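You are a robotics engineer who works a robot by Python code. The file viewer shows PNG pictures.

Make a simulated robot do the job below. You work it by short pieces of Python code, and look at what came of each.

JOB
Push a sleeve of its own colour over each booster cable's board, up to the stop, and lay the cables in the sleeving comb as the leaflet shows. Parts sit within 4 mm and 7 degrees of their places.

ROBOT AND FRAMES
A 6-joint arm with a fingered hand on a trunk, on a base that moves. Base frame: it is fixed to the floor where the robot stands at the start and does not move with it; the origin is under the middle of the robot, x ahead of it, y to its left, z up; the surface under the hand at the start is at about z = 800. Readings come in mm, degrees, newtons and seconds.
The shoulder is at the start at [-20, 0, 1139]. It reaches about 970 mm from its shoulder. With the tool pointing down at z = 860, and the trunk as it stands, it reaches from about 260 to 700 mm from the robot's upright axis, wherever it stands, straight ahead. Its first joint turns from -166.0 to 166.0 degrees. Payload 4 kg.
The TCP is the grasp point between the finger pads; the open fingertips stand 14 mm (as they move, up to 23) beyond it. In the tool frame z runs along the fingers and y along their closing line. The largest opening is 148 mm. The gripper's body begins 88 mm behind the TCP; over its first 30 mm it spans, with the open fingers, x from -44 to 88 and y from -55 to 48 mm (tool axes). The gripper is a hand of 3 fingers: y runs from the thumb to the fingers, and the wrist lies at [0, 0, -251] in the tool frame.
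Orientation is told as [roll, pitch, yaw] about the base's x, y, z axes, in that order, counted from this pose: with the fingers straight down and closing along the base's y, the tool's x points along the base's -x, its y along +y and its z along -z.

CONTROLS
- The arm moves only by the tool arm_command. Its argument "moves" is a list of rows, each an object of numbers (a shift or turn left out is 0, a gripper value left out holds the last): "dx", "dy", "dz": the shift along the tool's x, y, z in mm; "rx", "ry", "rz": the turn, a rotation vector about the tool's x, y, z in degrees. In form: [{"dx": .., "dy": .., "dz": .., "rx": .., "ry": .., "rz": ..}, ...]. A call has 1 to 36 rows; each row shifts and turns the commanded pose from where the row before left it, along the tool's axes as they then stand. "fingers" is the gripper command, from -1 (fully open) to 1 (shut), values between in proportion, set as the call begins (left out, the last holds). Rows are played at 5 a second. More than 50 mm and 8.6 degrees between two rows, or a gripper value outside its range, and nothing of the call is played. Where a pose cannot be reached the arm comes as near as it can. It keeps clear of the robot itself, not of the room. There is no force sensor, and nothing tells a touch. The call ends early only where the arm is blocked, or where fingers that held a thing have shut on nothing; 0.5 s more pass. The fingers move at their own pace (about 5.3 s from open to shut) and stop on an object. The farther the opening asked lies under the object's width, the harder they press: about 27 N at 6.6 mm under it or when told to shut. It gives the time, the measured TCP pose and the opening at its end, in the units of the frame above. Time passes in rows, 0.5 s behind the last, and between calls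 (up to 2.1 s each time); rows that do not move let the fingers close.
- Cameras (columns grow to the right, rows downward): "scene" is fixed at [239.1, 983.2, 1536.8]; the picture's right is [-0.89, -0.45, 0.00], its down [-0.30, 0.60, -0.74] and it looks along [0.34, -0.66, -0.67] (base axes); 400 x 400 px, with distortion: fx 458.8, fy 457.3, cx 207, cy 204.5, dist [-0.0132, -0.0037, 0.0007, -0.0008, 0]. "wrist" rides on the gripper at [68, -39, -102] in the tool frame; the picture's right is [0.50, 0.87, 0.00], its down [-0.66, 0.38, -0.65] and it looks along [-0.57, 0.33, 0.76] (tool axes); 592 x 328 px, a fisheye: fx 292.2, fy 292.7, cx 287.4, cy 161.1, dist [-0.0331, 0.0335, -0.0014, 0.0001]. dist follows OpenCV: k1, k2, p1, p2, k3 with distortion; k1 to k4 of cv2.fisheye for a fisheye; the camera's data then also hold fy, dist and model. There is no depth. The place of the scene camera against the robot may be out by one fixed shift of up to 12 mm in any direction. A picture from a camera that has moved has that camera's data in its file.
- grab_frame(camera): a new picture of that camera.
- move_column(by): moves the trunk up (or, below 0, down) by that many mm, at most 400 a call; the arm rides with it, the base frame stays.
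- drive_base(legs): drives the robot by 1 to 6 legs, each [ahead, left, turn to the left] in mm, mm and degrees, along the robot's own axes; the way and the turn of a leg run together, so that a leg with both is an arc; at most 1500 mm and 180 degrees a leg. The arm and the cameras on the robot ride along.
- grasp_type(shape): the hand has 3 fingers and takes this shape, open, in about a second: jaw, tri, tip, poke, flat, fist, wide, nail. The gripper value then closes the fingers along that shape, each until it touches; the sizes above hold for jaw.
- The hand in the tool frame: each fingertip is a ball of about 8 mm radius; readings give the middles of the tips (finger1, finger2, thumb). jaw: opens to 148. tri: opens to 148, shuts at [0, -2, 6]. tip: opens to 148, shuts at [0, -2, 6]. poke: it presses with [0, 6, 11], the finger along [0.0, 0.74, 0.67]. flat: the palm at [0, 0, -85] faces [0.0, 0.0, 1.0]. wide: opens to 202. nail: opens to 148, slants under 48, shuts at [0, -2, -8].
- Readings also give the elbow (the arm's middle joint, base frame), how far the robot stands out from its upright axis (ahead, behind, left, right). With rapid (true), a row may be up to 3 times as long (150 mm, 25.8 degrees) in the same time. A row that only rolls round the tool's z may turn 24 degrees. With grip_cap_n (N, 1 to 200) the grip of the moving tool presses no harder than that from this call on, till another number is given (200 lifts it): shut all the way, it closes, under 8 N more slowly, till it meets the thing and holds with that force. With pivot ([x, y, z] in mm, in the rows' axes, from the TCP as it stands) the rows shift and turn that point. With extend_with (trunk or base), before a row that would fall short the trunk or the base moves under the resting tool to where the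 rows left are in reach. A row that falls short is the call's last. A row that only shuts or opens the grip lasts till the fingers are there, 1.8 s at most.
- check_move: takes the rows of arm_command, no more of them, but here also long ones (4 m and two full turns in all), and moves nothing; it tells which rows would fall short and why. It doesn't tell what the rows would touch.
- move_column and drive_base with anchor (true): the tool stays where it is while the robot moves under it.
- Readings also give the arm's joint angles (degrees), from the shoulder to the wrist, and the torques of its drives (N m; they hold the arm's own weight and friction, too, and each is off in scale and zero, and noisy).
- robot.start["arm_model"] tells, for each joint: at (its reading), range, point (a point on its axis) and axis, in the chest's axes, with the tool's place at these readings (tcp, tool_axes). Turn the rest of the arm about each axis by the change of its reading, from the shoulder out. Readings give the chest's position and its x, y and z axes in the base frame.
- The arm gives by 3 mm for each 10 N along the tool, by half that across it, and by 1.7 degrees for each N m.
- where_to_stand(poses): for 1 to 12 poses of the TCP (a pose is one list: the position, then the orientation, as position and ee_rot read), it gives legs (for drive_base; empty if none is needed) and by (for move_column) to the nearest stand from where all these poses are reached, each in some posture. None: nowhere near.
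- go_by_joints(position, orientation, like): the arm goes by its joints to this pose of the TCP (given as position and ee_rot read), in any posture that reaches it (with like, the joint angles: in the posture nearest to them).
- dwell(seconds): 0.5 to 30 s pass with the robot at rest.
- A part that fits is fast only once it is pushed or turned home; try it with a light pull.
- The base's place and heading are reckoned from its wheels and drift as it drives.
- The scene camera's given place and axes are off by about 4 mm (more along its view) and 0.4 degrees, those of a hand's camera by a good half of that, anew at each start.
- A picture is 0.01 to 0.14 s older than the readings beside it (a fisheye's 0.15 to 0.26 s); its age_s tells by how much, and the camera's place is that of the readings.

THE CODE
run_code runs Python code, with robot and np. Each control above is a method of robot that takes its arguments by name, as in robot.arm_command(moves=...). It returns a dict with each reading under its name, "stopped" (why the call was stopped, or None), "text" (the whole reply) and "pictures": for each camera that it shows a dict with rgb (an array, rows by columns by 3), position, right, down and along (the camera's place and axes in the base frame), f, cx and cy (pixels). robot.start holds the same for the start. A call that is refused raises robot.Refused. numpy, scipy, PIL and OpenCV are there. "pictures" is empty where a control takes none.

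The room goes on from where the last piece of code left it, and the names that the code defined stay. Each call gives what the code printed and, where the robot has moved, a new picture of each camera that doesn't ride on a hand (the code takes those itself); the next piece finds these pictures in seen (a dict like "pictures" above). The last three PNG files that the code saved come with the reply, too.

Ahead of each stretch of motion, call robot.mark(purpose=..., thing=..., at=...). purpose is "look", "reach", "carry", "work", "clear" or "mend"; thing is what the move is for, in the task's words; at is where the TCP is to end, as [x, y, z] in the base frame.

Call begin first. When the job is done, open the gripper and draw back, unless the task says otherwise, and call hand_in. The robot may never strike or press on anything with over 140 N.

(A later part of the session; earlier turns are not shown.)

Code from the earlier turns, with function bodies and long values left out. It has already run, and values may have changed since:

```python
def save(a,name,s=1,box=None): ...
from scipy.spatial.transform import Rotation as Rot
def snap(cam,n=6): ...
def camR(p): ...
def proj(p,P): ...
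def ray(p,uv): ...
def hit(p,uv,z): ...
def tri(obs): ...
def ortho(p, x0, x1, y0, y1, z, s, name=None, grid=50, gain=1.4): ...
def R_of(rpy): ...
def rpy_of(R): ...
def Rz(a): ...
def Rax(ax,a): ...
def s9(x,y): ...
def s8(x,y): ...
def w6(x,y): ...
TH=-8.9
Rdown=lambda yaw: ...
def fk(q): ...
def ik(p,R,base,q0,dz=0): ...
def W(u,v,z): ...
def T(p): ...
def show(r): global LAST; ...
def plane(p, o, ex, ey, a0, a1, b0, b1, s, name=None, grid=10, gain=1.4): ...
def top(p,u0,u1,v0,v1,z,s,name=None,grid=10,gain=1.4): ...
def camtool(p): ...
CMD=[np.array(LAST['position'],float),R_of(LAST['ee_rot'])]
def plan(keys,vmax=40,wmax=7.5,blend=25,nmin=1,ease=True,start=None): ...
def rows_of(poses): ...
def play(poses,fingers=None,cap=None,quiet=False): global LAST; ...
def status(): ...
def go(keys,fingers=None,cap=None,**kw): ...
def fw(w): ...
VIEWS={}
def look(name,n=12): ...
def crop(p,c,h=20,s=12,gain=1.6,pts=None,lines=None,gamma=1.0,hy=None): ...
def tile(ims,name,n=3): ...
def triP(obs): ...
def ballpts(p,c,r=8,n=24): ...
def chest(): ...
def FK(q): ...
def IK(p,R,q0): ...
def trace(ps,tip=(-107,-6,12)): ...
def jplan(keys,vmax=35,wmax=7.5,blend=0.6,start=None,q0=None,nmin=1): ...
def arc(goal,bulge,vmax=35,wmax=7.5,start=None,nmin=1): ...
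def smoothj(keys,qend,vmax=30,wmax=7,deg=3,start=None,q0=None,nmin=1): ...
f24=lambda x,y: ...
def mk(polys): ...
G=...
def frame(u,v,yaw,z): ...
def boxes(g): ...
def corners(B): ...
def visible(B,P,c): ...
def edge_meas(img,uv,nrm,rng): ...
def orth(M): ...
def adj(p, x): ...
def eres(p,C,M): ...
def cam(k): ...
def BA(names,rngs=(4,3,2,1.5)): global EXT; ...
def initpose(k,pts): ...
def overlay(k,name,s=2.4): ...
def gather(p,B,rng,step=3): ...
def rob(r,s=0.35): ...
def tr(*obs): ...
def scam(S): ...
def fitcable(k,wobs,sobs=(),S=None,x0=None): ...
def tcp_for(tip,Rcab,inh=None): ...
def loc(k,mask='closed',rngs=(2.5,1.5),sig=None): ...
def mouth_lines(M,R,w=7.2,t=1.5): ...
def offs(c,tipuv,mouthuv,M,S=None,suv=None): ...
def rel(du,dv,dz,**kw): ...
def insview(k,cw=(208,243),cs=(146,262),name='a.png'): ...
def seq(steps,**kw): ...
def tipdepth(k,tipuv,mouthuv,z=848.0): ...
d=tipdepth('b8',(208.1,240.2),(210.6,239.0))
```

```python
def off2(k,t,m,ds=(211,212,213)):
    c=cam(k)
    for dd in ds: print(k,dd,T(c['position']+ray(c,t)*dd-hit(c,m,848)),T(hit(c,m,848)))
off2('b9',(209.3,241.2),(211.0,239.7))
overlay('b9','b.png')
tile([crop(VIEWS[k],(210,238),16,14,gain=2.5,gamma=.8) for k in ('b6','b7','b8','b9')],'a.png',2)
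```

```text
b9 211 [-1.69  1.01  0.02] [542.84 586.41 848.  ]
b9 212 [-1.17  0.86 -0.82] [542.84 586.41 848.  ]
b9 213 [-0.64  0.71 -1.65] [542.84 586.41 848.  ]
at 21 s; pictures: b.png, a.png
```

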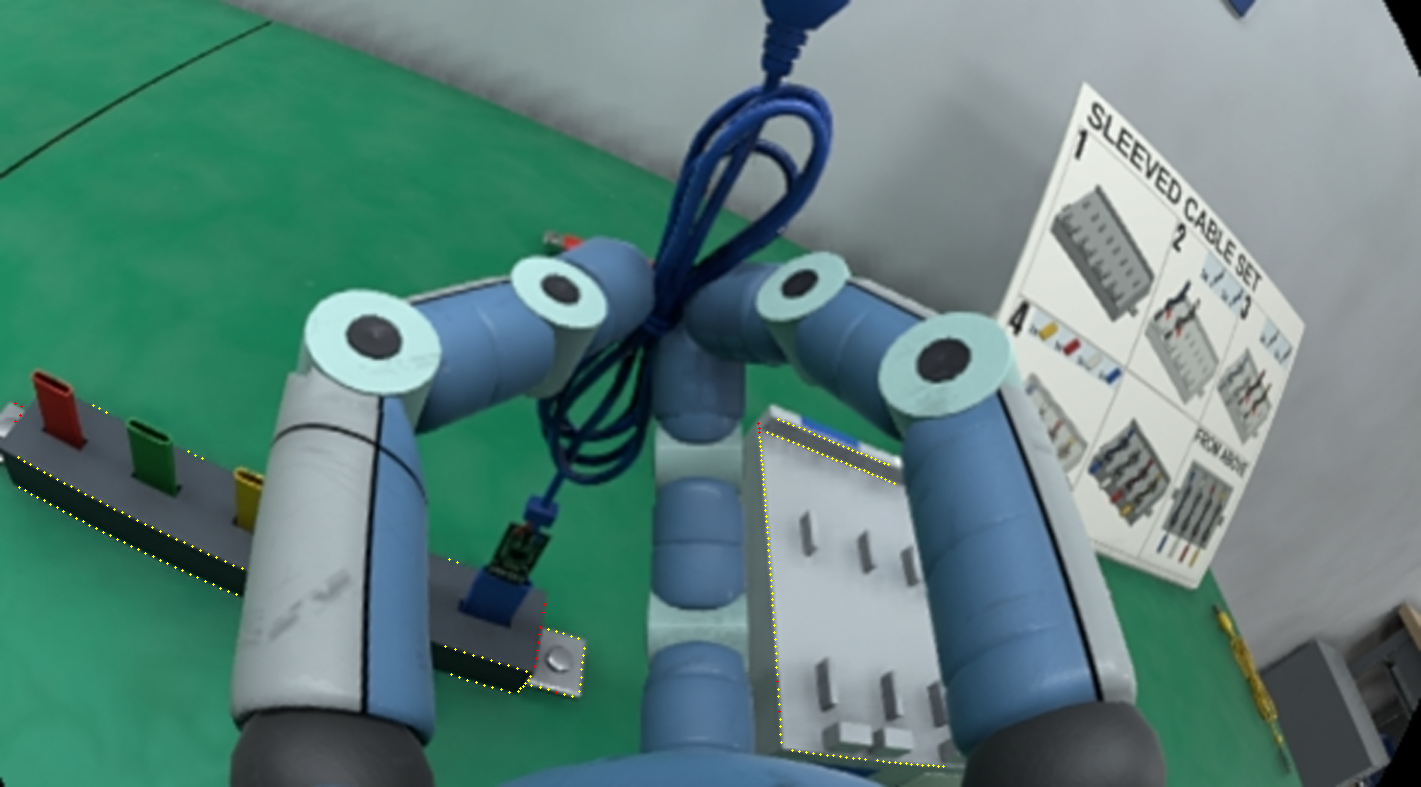

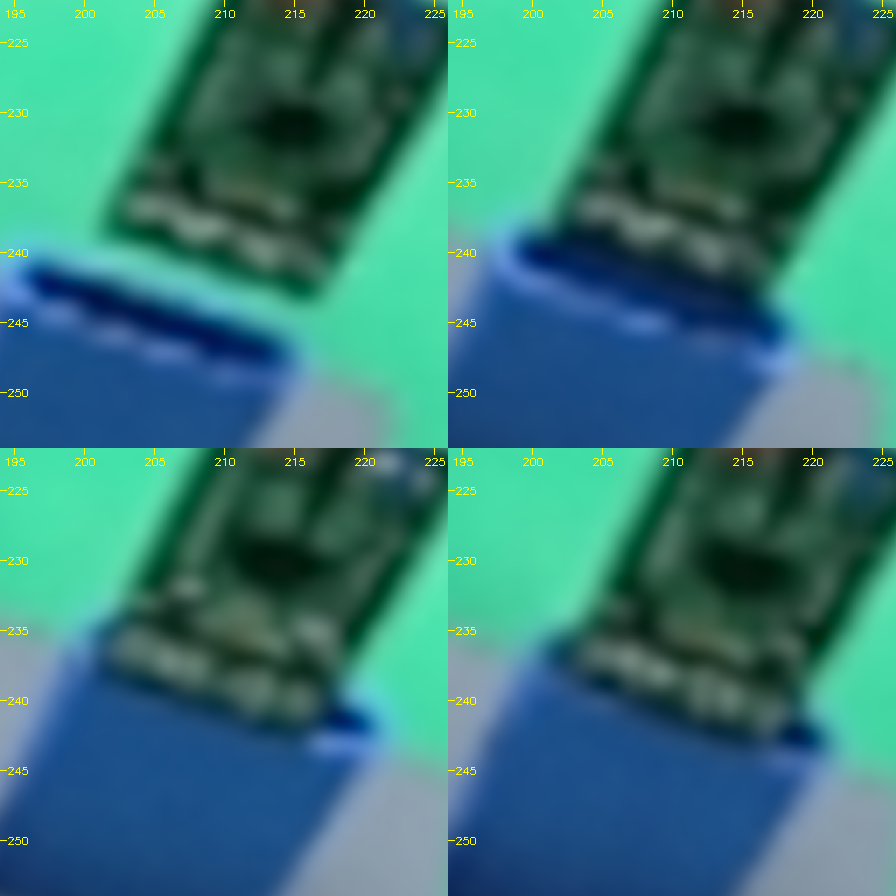

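```python
robot.mark(purpose='work',thing='blue sleeve over the blue cable\'s board',at=(CMD[0]+W(1.3,-0.9,-34)).tolist())
r=seq([(1.3,-0.9,0.3),(0,0,-0.8),(0,0,-1.5),(0,0,-1.5)])
c,S=insview('b10')
```

```text
t 22.2 pos(uv) [535.2 581.  951.6] err [ 2.  -0.2 -1.6] roterr(tool) [ 0.07 -0.03  0.09] w 10.1
  tips [[6.7, 3.0, 5.3], [-3.8, 3.2, 5.2], [0.4, -17.3, 5.1]] q [-37.0, 53.9, 0.0, 134.5, 37.2, -103.3, 96.7] tau [-1.59, -18.08, 0.43, -0.45, 0.05, -1.3, 0.01] chest [83.3, 388.9, 1143.9]
b10 cam in measured tool [  68.33  -39.83 -101.01] in cmd tool [ 66.87 -39.4  -99.01]
loc b10 [ 0.76  0.24 -1.39  0.02  0.03 -0.07] 374 0.13 cam in cmd [  66.81  -38.33 -100.49]
cam [ 432.89  617.89 1021.21]
at 22 s; pictures: scene, a.png
```

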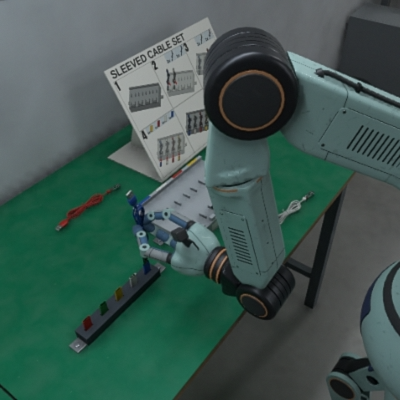

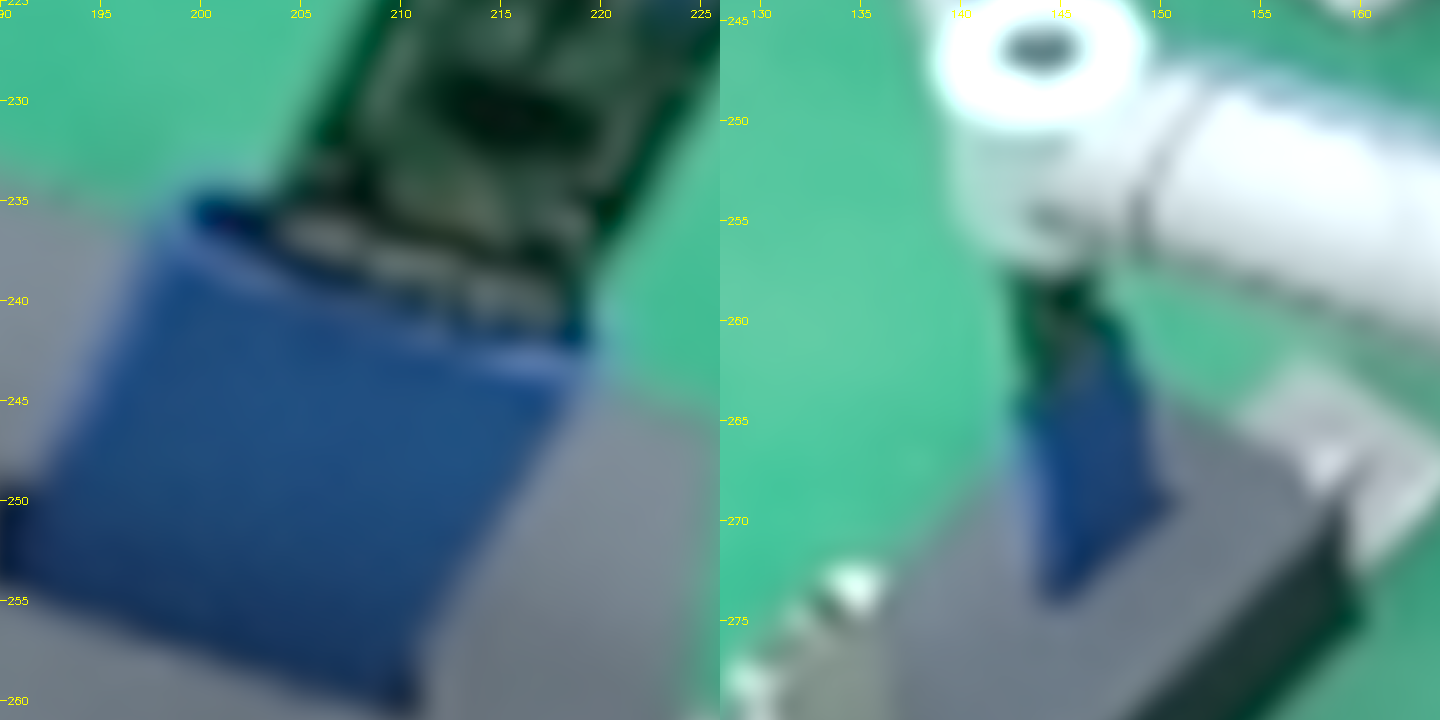

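```python
r=seq([(-0.5,0.4,-2),(0,0,-3),(0,0,-3)])
if r['joint torques'][5]<0.6: r=seq([(0,0,-3),(0,0,-4),(0,0,-4),(0,0,-4)])
c,S=insview('b11',cw=(216,228))
```

```text
t 23.1 pos(uv) [532.6 582.3 944.7] err [-0.   0.8 -0.5] roterr(tool) [ 0.07 -0.01  0.2 ] w 10.1
  tips [[6.7, 3.0, 5.3], [-3.8, 3.2, 5.2], [0.4, -17.3, 5.1]] q [-37.3, 55.3, 0.0, 133.9, 37.5, -104.0, 97.3] tau [-1.29, -18.05, 0.53, -0.25, -0.03, -1.34, 0.07] chest [83.3, 388.9, 1143.9]
t 24.2 pos(uv) [533.5 582.1 929.3] err [ 0.8  0.6 -0.9] roterr(tool) [ 0.17 -0.    0.2 ] w 10.1
  tips [[6.7, 3.0, 5.3], [-3.8, 3.2, 5.2], [0.4, -17.3, 5.1]] q [-37.1, 57.9, 0.0, 132.3, 37.5, -104.8, 97.9] tau [-1.59, -18.76, 0.35, -0.28, 0.03, -1.32, 0.06] chest [83.3, 388.9, 1143.9]
b11 cam in measured tool [  68.93  -39.7  -100.52] in cmd tool [ 68.16 -39.74 -99.84]
loc b11 [ 0.11 -0.16 -0.45  0.01 -0.03  0.04] 418 0.13 cam in cmd [  67.51  -39.07 -100.34]
cam [432.54 619.01 998.94]
at 24 s; pictures: scene, a.png
```

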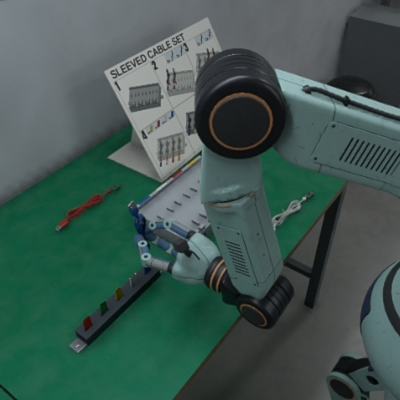

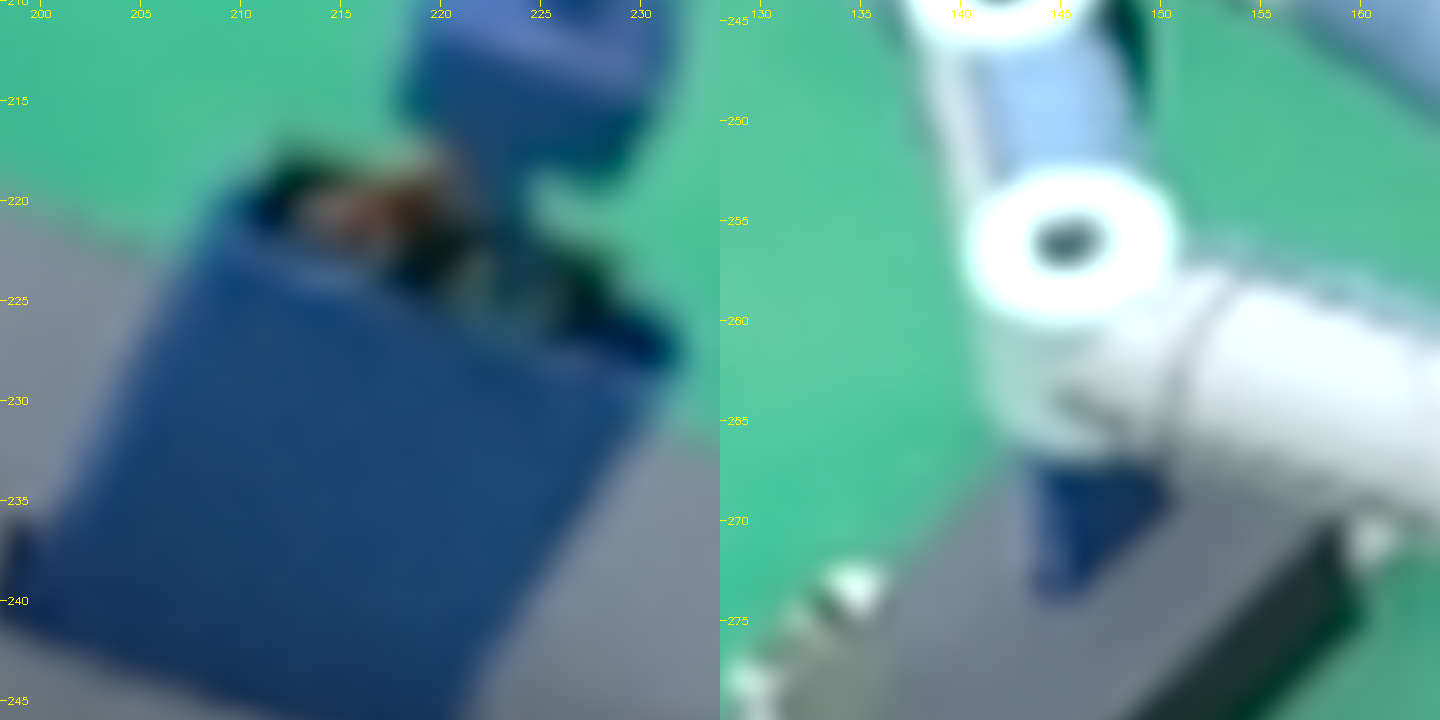

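```python
r=seq([(-0.2,0,-3),(0,0,-3),(0,0,-2),(0,0,-1.5)])
c,S=insview('b12',cw=(220,222))
```

```text
t 25.3 pos(uv) [531.7 581.1 922.2] err [-0.8 -0.5  1.5] roterr(tool) [0.07 0.13 0.1 ] w 10.1
  tips [[6.7, 3.0, 5.3], [-3.8, 3.2, 5.2], [0.4, -17.3, 5.1]] q [-36.8, 59.3, 0.0, 131.5, 37.4, -105.4, 98.3] tau [-1.58, -16.08, 0.31, 0.83, -0.1, 0.03, 0.06] chest [82.9, 388.7, 1144.0]
b12 cam in measured tool [ 68.43 -39.3  -99.71] in cmd tool [  69.79  -38.61 -100.67]
loc b12 [-0.58 -0.15 -0.44  0.02  0.01 -0.01] 458 0.12 cam in cmd [  68.78  -38.54 -101.18]
cam [431.51 618.44 990.69]
at 25 s; pictures: scene, a.png
```

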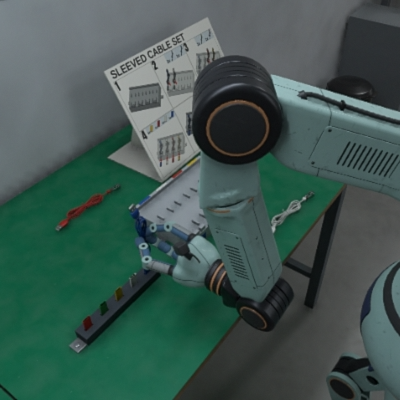

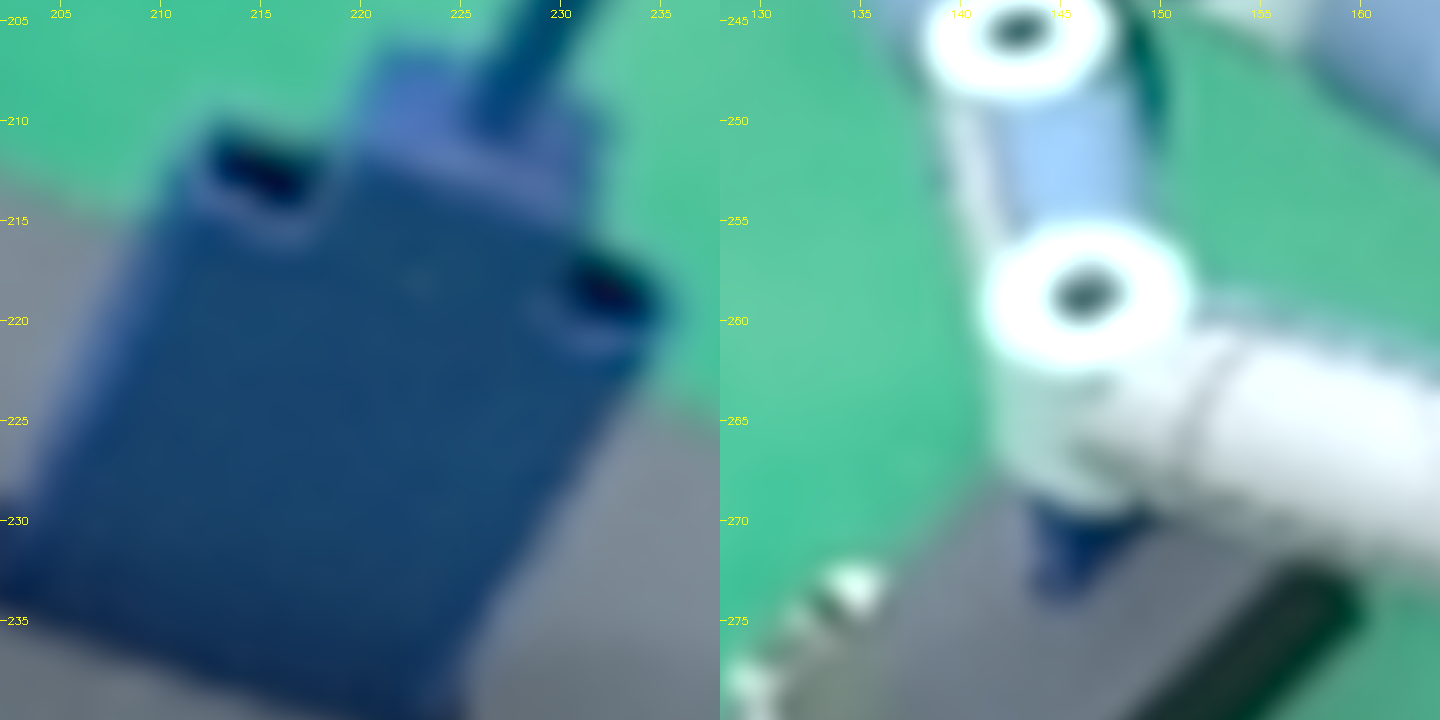

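```python
r=seq([(0,0,-1.3),(0,0,-1.3)])
r=seq([(0,0,3),(0,0,4),(0,0,4)])
c,S=insview('b13',cw=(218,226))
```

```text
t 26.0 pos(uv) [532.1 581.5 921.7] err [-0.3 -0.   3.6] roterr(tool) [-0.03  0.33  0.39] w 10.1
  tips [[6.7, 3.0, 5.3], [-3.5, 2.8, 4.6], [0.4, -17.3, 5.1]] q [-36.8, 59.6, 0.0, 131.2, 37.4, -105.6, 98.4] tau [-1.59, -13.22, 0.68, 1.54, -0.28, 1.76, -0.06] chest [82.9, 388.0, 1142.1]
t 26.9 pos(uv) [532.9 578.8 929.8] err [ 0.4 -2.7  0.7] roterr(tool) [ 0.07 -0.03  0.2 ] w 10.1
  tips [[6.7, 3.0, 5.3], [-3.7, 2.3, 5.7], [0.4, -17.3, 5.1]] q [-36.7, 58.1, 0.0, 132.2, 37.1, -104.9, 97.9] tau [-1.28, -18.31, 0.65, -0.07, 0.04, -1.22, -0.03] chest [83.4, 388.1, 1142.0]
b13 cam in measured tool [ 66.76 -40.15 -99.42] in cmd tool [ 67.74 -37.09 -99.02]
loc b13 [-1.52  0.99  0.04 -0.04 -0.06  0.08] 442 0.12 cam in cmd [ 65.25 -37.25 -99.91]
cam [432.77 617.25 995.52]
at 27 s; pictures: scene, a.png
```

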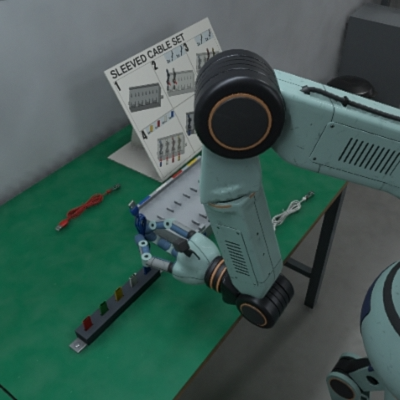

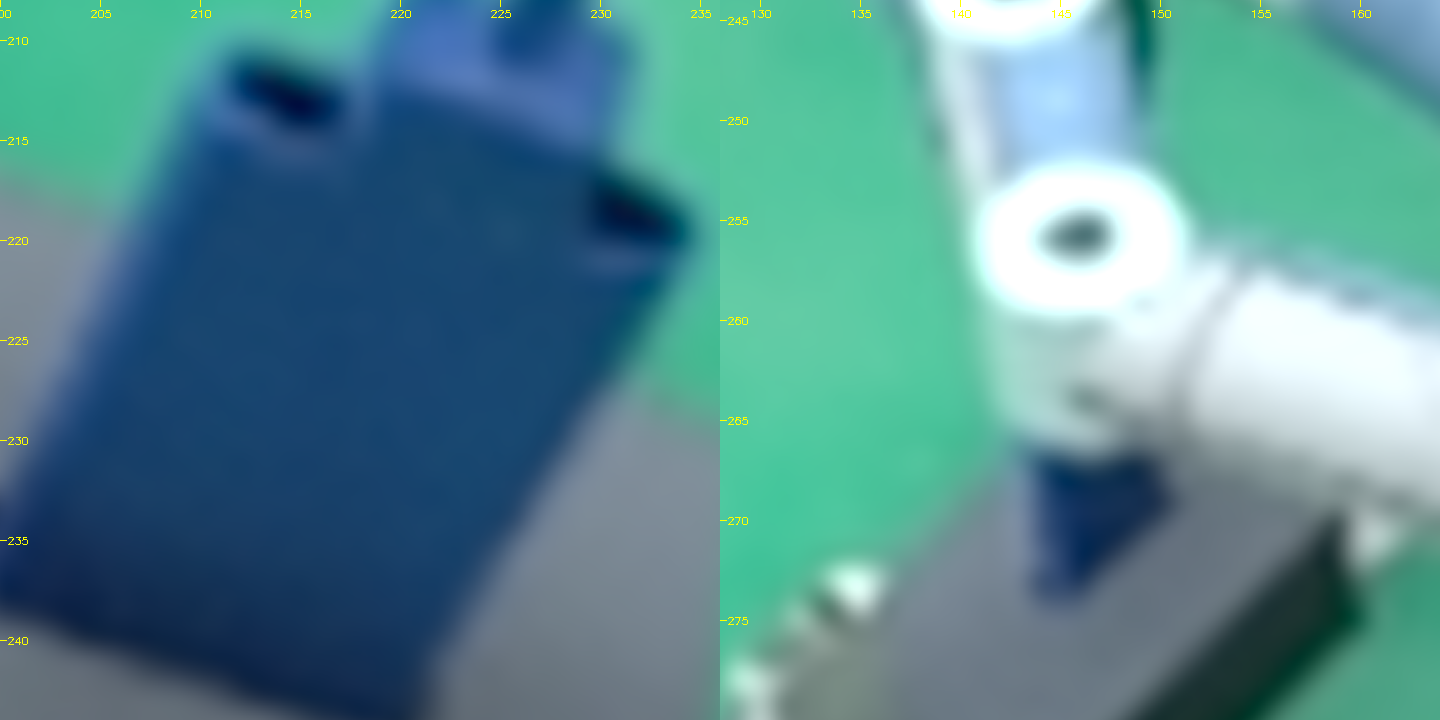

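```python
def lane(i,x0=46,dz=0):
    o,R=frame(G['cu'],G['cv'],G['cy'],G['z0']); return o+R@[-x0,90-60*i,G['ch']+4.7+dz],Rdown(180+TH+G['cy'])
INH=np.array([-108.6,-2.7,9.8,-0.4,0.1,-1.9])
g=tcp_for(*lane(0,dz=25))
up=(CMD[0]+[0,0,28],CMD[1])
ps1=plan([up],vmax=11,ease=False)
ps=ps1+smoothj(arc(g,W(12,0,28),start=up),[-5,40,0,100,0,35,94],start=up)
trace(ps,(-120,-3,10))
print(robot.check_move(moves=rows_of(ps))['text'])
```

```text
[532.46 581.55 938.43] tip [542.28 587.87 818.54] usb [ 544.66  593.86 1033.79] wrist [281.47 582.27 938.84] [ -37.31   56.38    0.    133.17   37.71 -104.28   97.37]
[532.46 581.55 947.76] tip [542.28 587.87 827.87] usb [ 544.66  593.86 1043.12] wrist [281.47 582.27 948.17] [ -37.43   54.74    0.    134.11   37.72 -103.71   96.94]
[532.46 581.55 957.09] tip [542.28 587.87 837.21] usb [ 544.66  593.86 1052.45] wrist [281.47 582.27 957.51] [ -37.56   53.07    0.    135.     37.74 -103.09   96.47]
[536.81 577.98 957.7 ] tip [540.85 584.77 837.51] usb [ 553.64  589.85 1052.41] wrist [286.13 579.49 970.26] [-36.8   50.66   0.   135.87  36.76 -99.14  95.67]
[543.42 570.02 958.77] tip [534.8  577.48 838.86] usb [ 570.17  581.32 1051.25] wrist [295.46 572.11 997.66] [-35.07  45.43   0.   137.64  34.7  -90.37  93.79]
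[547.36 561.21 958.88] tip [526.6  568.66 840.46] usb [ 583.37  572.5  1048.15] wrist [ 304.63  563.48 1022.76] [-33.13  40.55   0.   138.96  32.89 -81.6   91.71]
[550.25 551.34 957.73] tip [518.03 558.37 841.88] usb [ 594.81  562.93 1043.02] wrist [ 314.93  553.97 1045.01] [-30.94  36.19   0.   139.63  31.35 -72.83  89.48]
[553.12 541.   955.44] tip [510.14 547.66 843.11] usb [ 605.5   552.88 1036.12] wrist [ 327.05  543.77 1064.46] [-28.48  32.45   0.   139.59  29.96 -64.05  87.27]
[556.4  531.06 952.35] tip [503.35 537.73 844.41] usb [ 615.86  542.99 1027.95] wrist [ 341.18  532.91 1081.5 ] [-25.79  29.36   0.   138.86  28.51 -55.28  85.35]
[560.04 522.09 948.8 ] tip [497.59 529.25 846.04] usb [ 625.89  533.85 1018.93] wrist [ 357.1   521.37 1096.5 ] [-22.98  26.92   0.   137.52  26.79 -46.51  83.97]
[563.73 514.2  944.95] tip [492.49 522.1  848.15] usb [ 635.34  525.69 1009.25] wrist [ 374.48  509.25 1109.75] [-20.12  25.12   0.   135.64  24.65 -37.74  83.32]
[567.04 506.95 940.72] tip [487.5  515.61 850.68] usb [643.87 518.24 998.71] wrist [ 393.03  496.74 1121.33] [-17.31  23.95   0.   133.29  22.01 -28.97  83.49]
[569.56 499.63 935.81] tip [482.15 508.8  853.45] usb [651.17 510.92 986.86] wrist [ 412.64  484.21 1131.11] [-14.65  23.43   0.   130.48  18.89 -20.19  84.47]
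[571.1  491.55 929.84] tip [476.25 500.86 856.19] usb [657.06 503.02 973.14] wrist [ 433.4   472.17 1138.8 ] [-12.22  23.58   0.   127.2   15.42 -11.42  86.16]
[571.81 482.31 922.48] tip [470.08 491.42 858.64] usb [661.57 494.07 957.1 ] wrist [ 455.61  461.21 1143.96] [-10.11  24.46   0.   123.42  11.78  -2.65  88.35]
[572.13 472.1  913.54] tip [464.3  480.82 860.58] usb [664.99 484.09 938.57] wrist [ 479.61  452.02 1146.  ] [ -8.38  26.12   0.   119.05   8.23   6.12  90.76]
[572.59 461.76 902.97] tip [459.69 470.08 861.82] usb [667.63 473.81 917.68] wrist [ 505.64  445.19 1144.31] [ -7.09  28.61   0.   114.04   5.07  14.89  93.09]
[573.41 452.33 891.02] tip [456.68 460.38 862.39] usb [669.52 464.21 894.92] wrist [ 533.43  441.02 1138.55] [ -6.23  31.89   0.   108.38   2.48  23.66  95.09]
[574.1  443.98 878.53] tip [454.94 452.   862.88] usb [670.09 455.38 871.41] wrist [ 561.91  439.   1129.18] [ -5.69  35.76   0.   102.21   0.42  32.44  96.73]
[574.11 440.16 873.2 ] tip [454.33 448.32 863.44] usb [669.64 451.2  861.13] wrist [ 574.5   438.4  1124.19] [-5.5  37.59  0.   99.36 -0.41 36.38 97.39]
every row is in reach
fingertips at the last pose, as now bent (base frame): [[640.0, 342.0, 868.0], [631.0, 344.0, 868.0], [639.0, 363.0, 869.0]]
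at 27 s; pictures: scene
```

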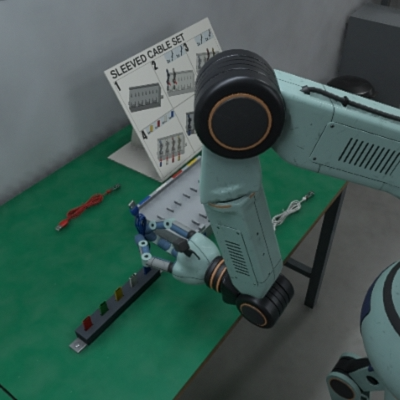

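```python
robot.mark(purpose='carry',thing='blue booster cable with its sleeve',at=tcp_for(*lane(0))[0].tolist())
r=play(ps)
p=look('b14',16); p['S']=snap('scene',12); c=loc('b14')
overlay('b14','a.png')
tile([crop(c,(222,215),45,8,gain=1.6),crop(scam(p['S']),(185,225),45,8,gain=1.5)],'b.png',2)
```

```text
t 31.3 pos(uv) [574.9 438.3 872.8] err [ 0.8 -1.8 -0.4] roterr(tool) [ 0.   -0.09  0.17] w 10.1
  tips [[6.7, 3.0, 5.3], [-3.7, 2.3, 5.7], [0.4, -17.3, 5.1]] q [-5.3, 37.8, 0.0, 99.1, -0.5, 36.5, 97.3] tau [-1.03, -20.68, 0.28, -5.08, -0.08, -0.18, 0.04] chest [83.6, 388.6, 1142.7]
b14 cam in measured tool [  68.46  -41.14 -101.85] in cmd tool [  69.63  -39.13 -101.36]
loc b14 [-0.61 -0.54 -1.8   0.06  0.01 -0.11] 368 0.16 cam in cmd [  69.63  -39.68 -102.64]
at 31 s; pictures: scene, a.png, b.png
```

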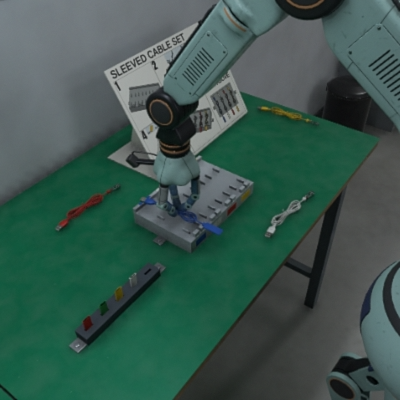

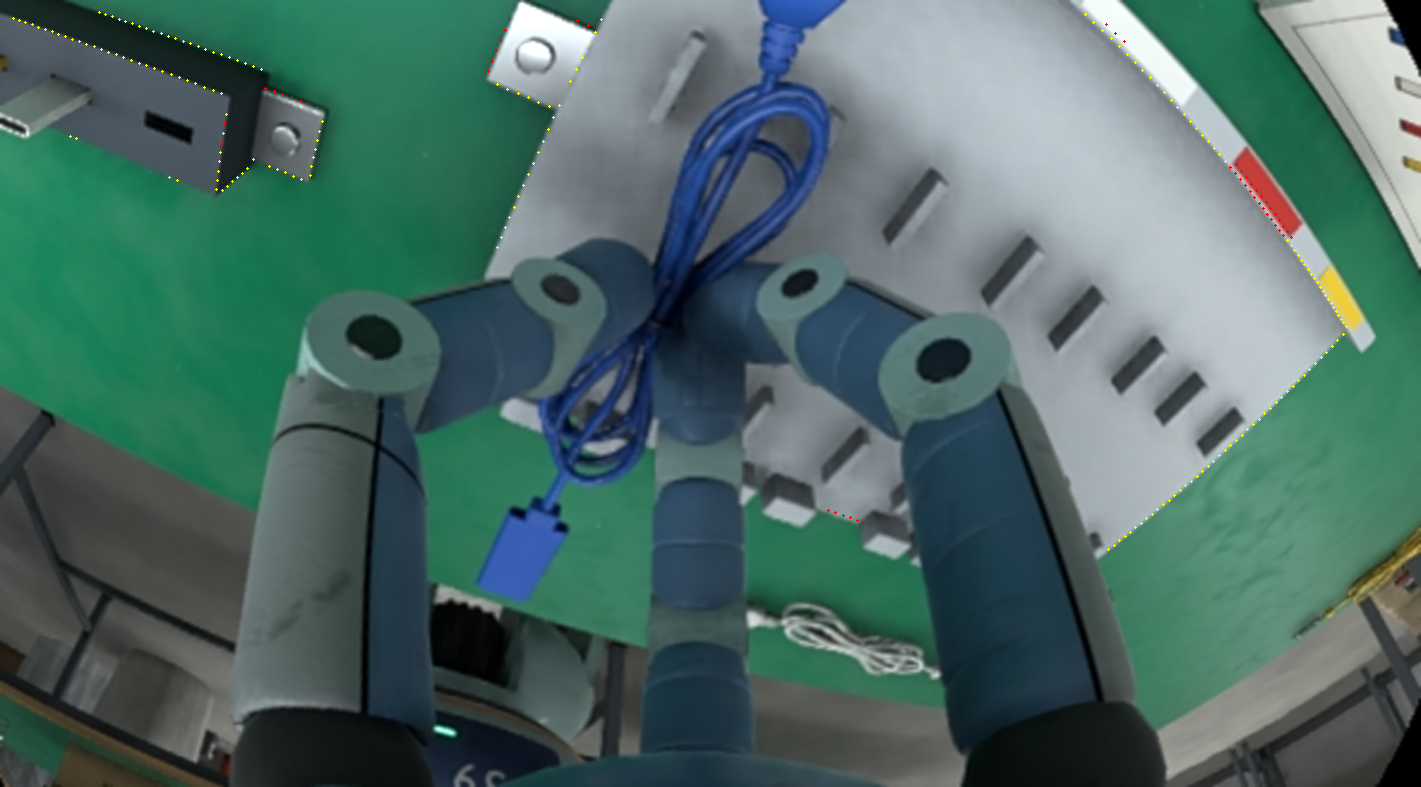

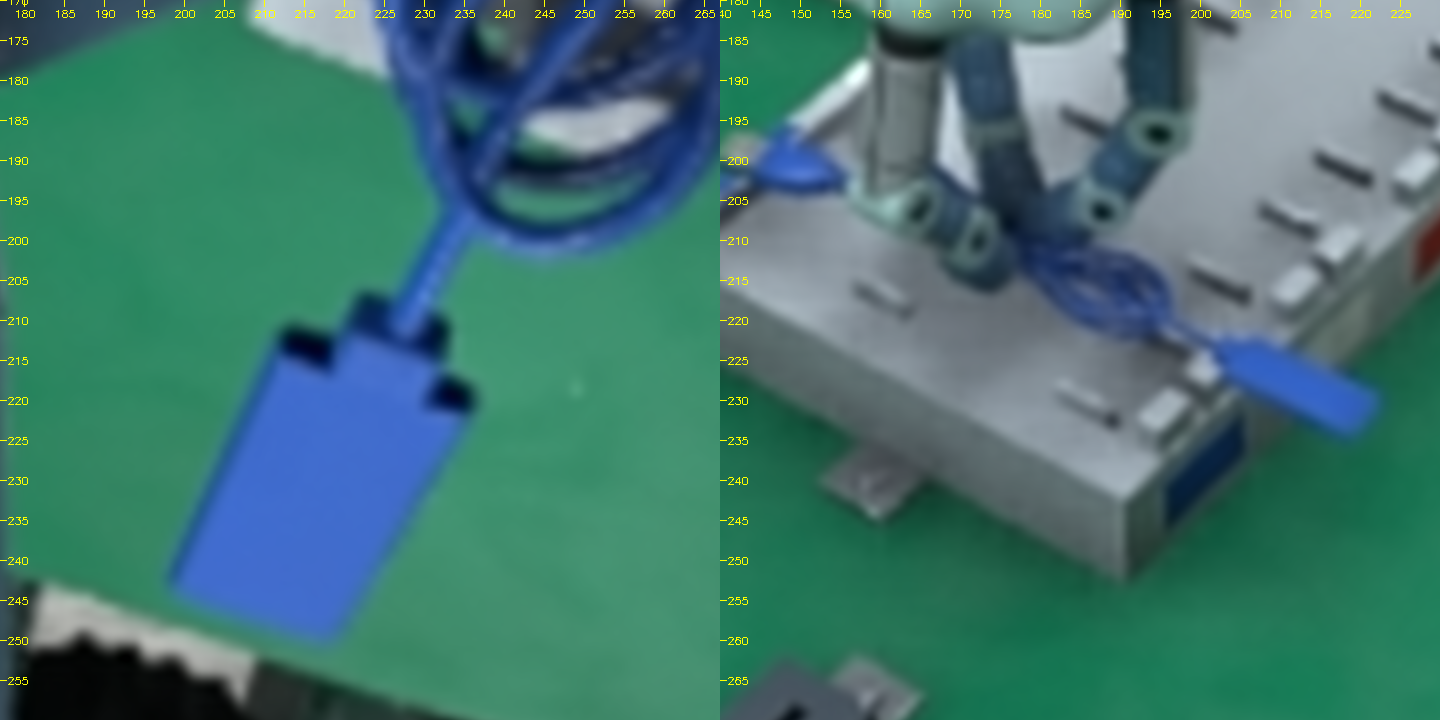

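```python
BA(['S0','W0','W1','b1','b2','b3','b4','b5','b7','b9','b11','b12','b14'],(2,2))
def cf():
    return frame(G['cu'],G['cv'],G['cy'],G['z0'])
def combtop(p,h,a0=-60,a1=170,b0=-130,b1=130,s=5,grid=10,gain=1.4,name=None):
    o,R=cf(); return plane(p,o+[0,0,G['ch']+h],R[:,0],R[:,1],a0,a1,b0,b1,s,name,grid,gain)
c=cam('b14'); S=scam(VIEWS['b14']['S'])
tile([combtop(c,0,-10,170,-40,130,4),combtop(c,6,-10,170,-40,130,4),combtop(cam('b11'),0,-10,170,-40,130,4),combtop(cam('b11'),11,-10,170,-40,130,4)],'a.png',2)
tile([combtop(c,30.5,-65,170,60,120,5),combtop(S,30.5,-65,170,60,120,5),combtop(c,32.5,-65,170,60,120,5),combtop(S,32.5,-65,170,60,120,5)],'b.png',4)
```

```text
{'z0': 800.09, 'su': 543.44, 'sv': 666.48, 'sy': -0.62, 'sl': 99.82, 'sw': 15.92, 'sh': 21.0, 'tl': 21.89, 'tw': 11.89, 'tt': 2.59, 'cu': 510.14, 'cv': 356.77, 'cy': -0.58, 'cw': 125.19, 'ch': 33.86, 'cd': 158.25, 'wt': 6.04, 'wh': 9.76, 'ctu': 79.81}
EXT [-0.39  0.84  0.01 -0.02 -0.17 -0.05]
S0 [-4.57 -9.78  6.2  -0.03  0.02  0.43] 616 0.12
W0 [-4.02 -1.8  -2.35  0.04  0.24  0.19] 531 0.13
W1 [ 0.24  0.57 -0.06 -0.05  0.01  0.09] 555 0.13
b1 [-0.08 -0.01 -0.02 -0.01  0.   -0.05] 428 0.12
b2 [-0.31  0.25  0.11 -0.04 -0.02  0.  ] 149 0.13
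b3 [-0.3  -0.55  0.38  0.01 -0.02 -0.02] 125 0.11
b4 [ 0.34 -0.32  0.75  0.06 -0.01  0.01] 231 0.12
b5 [ 0.8   0.51 -0.3  -0.    0.03 -0.08] 204 0.13
b7 [-0.19 -0.4   0.21  0.01 -0.01  0.04] 239 0.12
b9 [-1.02 -0.64  0.34  0.01 -0.05  0.09] 259 0.12
b11 [ 0.65  0.3  -0.41 -0.02  0.01  0.02] 278 0.12
b12 [ 0.05  0.33 -0.38 -0.    0.03 -0.03] 312 0.12
b14 [-0.15  0.01 -0.59  0.03  0.02 -0.07] 246 0.14
at 31 s; pictures: a.png, b.png
```

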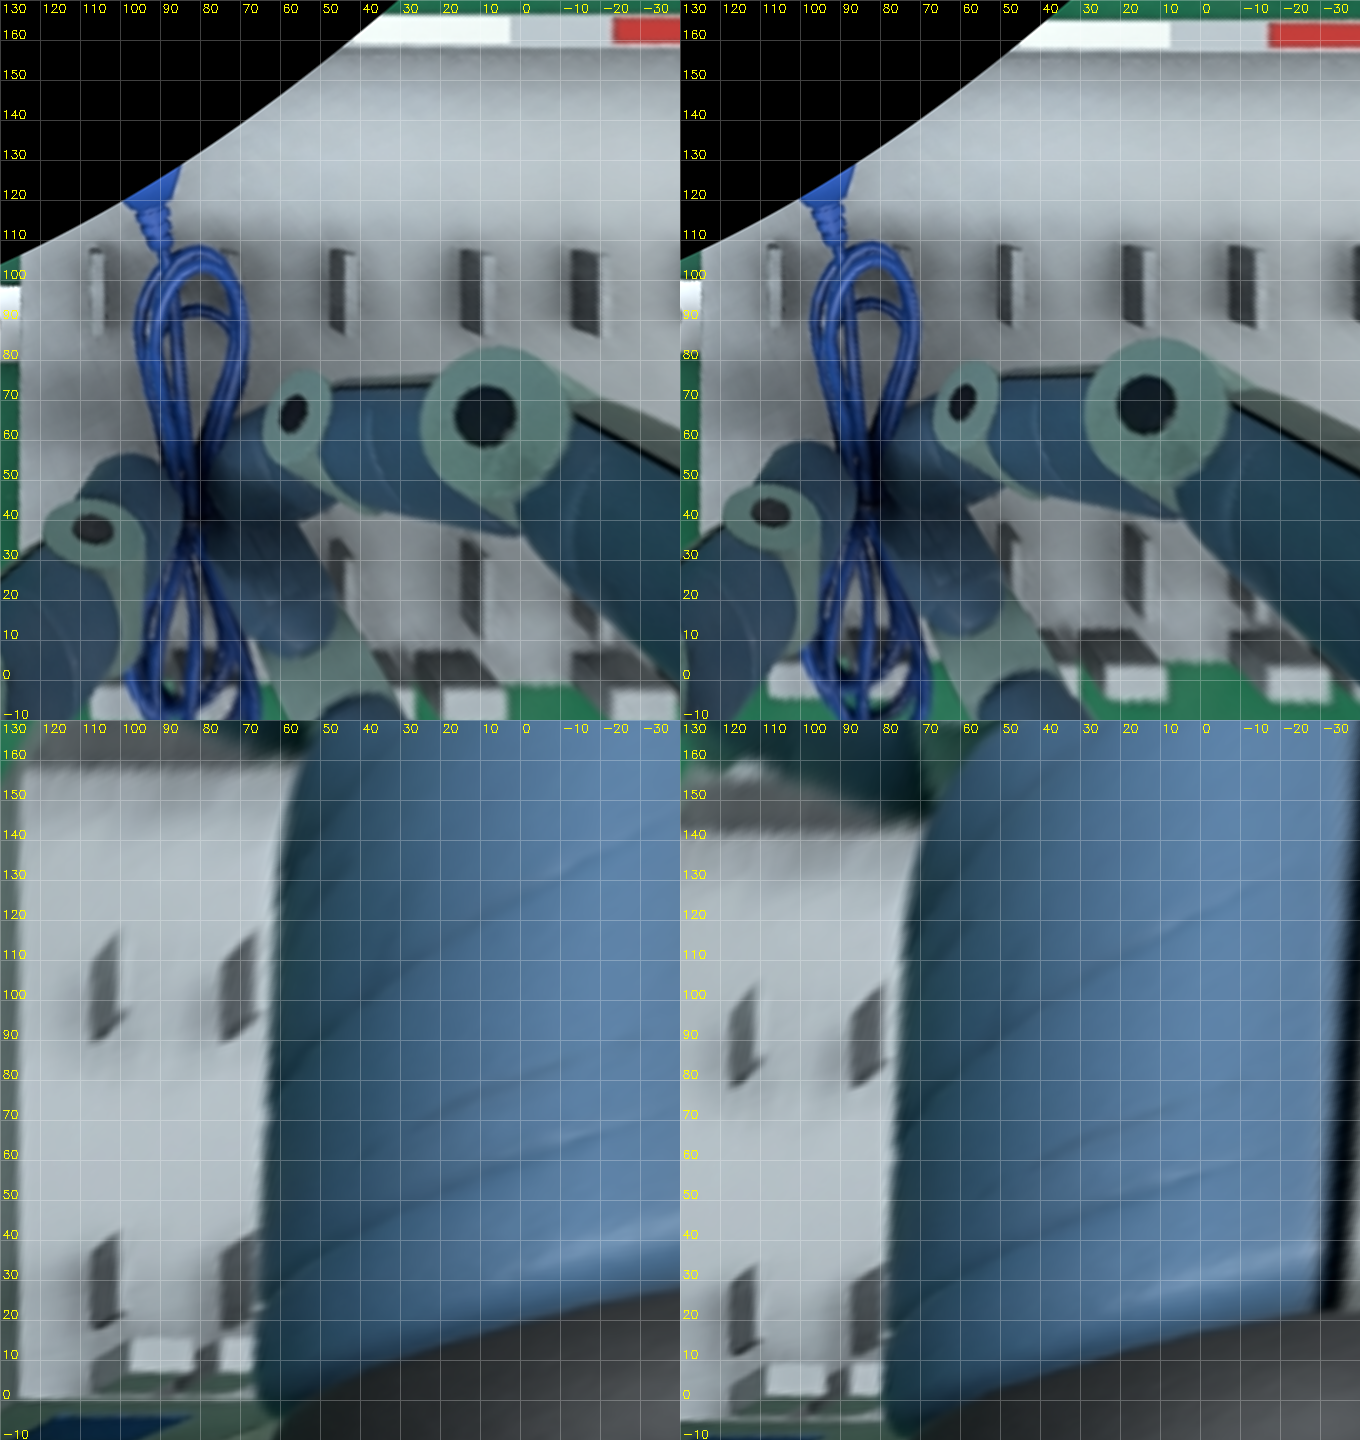

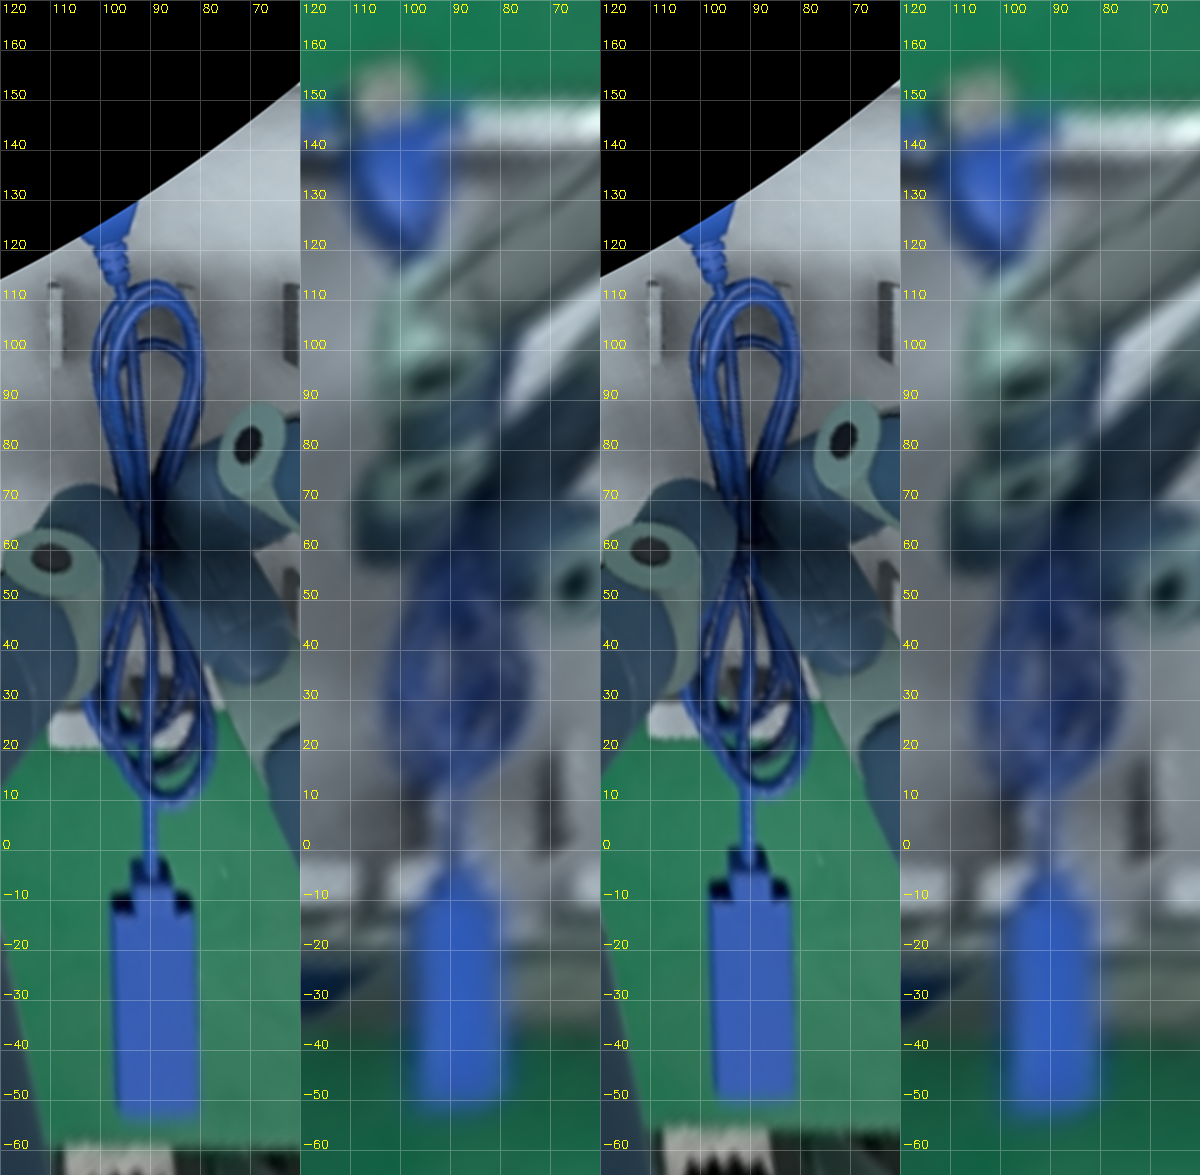

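```python
r=go([(CMD[0]+W(-0.6,-0.2,-6),Rz(-0.5)@CMD[1]),(CMD[0]+W(-0.6,-0.2,-24.8),Rz(-0.5)@CMD[1])],vmax=6,blend=3)
p=look('b15',12); p['S']=snap('scene',12); c=loc('b15'); S=scam(p['S'])
tile([combtop(c,5.5,-65,170,55,125,5),combtop(S,5.5,-65,170,55,125,5)],'b.png',4)
save(p['rgb']*1.4,'a.png',2.4)
```

```text
t 32.8 pos(uv) [573.2 440.2 849.6] err [-0.3  0.2  1.2] roterr(tool) [-0.1   0.01  0.07] w 10.1
  tips [[6.7, 3.0, 5.3], [-3.7, 2.3, 5.7], [0.4, -17.3, 5.1]] q [-5.4, 40.2, 0.0, 99.3, -0.6, 33.8, 98.0] tau [-0.51, -20.9, 0.34, -4.99, 0.0, -0.17, 0.0] chest [83.6, 388.6, 1142.7]
b15 cam in measured tool [  68.92  -39.73 -102.61] in cmd tool [  68.64  -40.04 -103.75]
loc b15 [ 0.85 -0.23 -0.56 -0.04  0.08  0.12] 373 0.19 cam in cmd [  68.78  -39.58 -104.57]
at 33 s; pictures: scene, b.png, a.png
```

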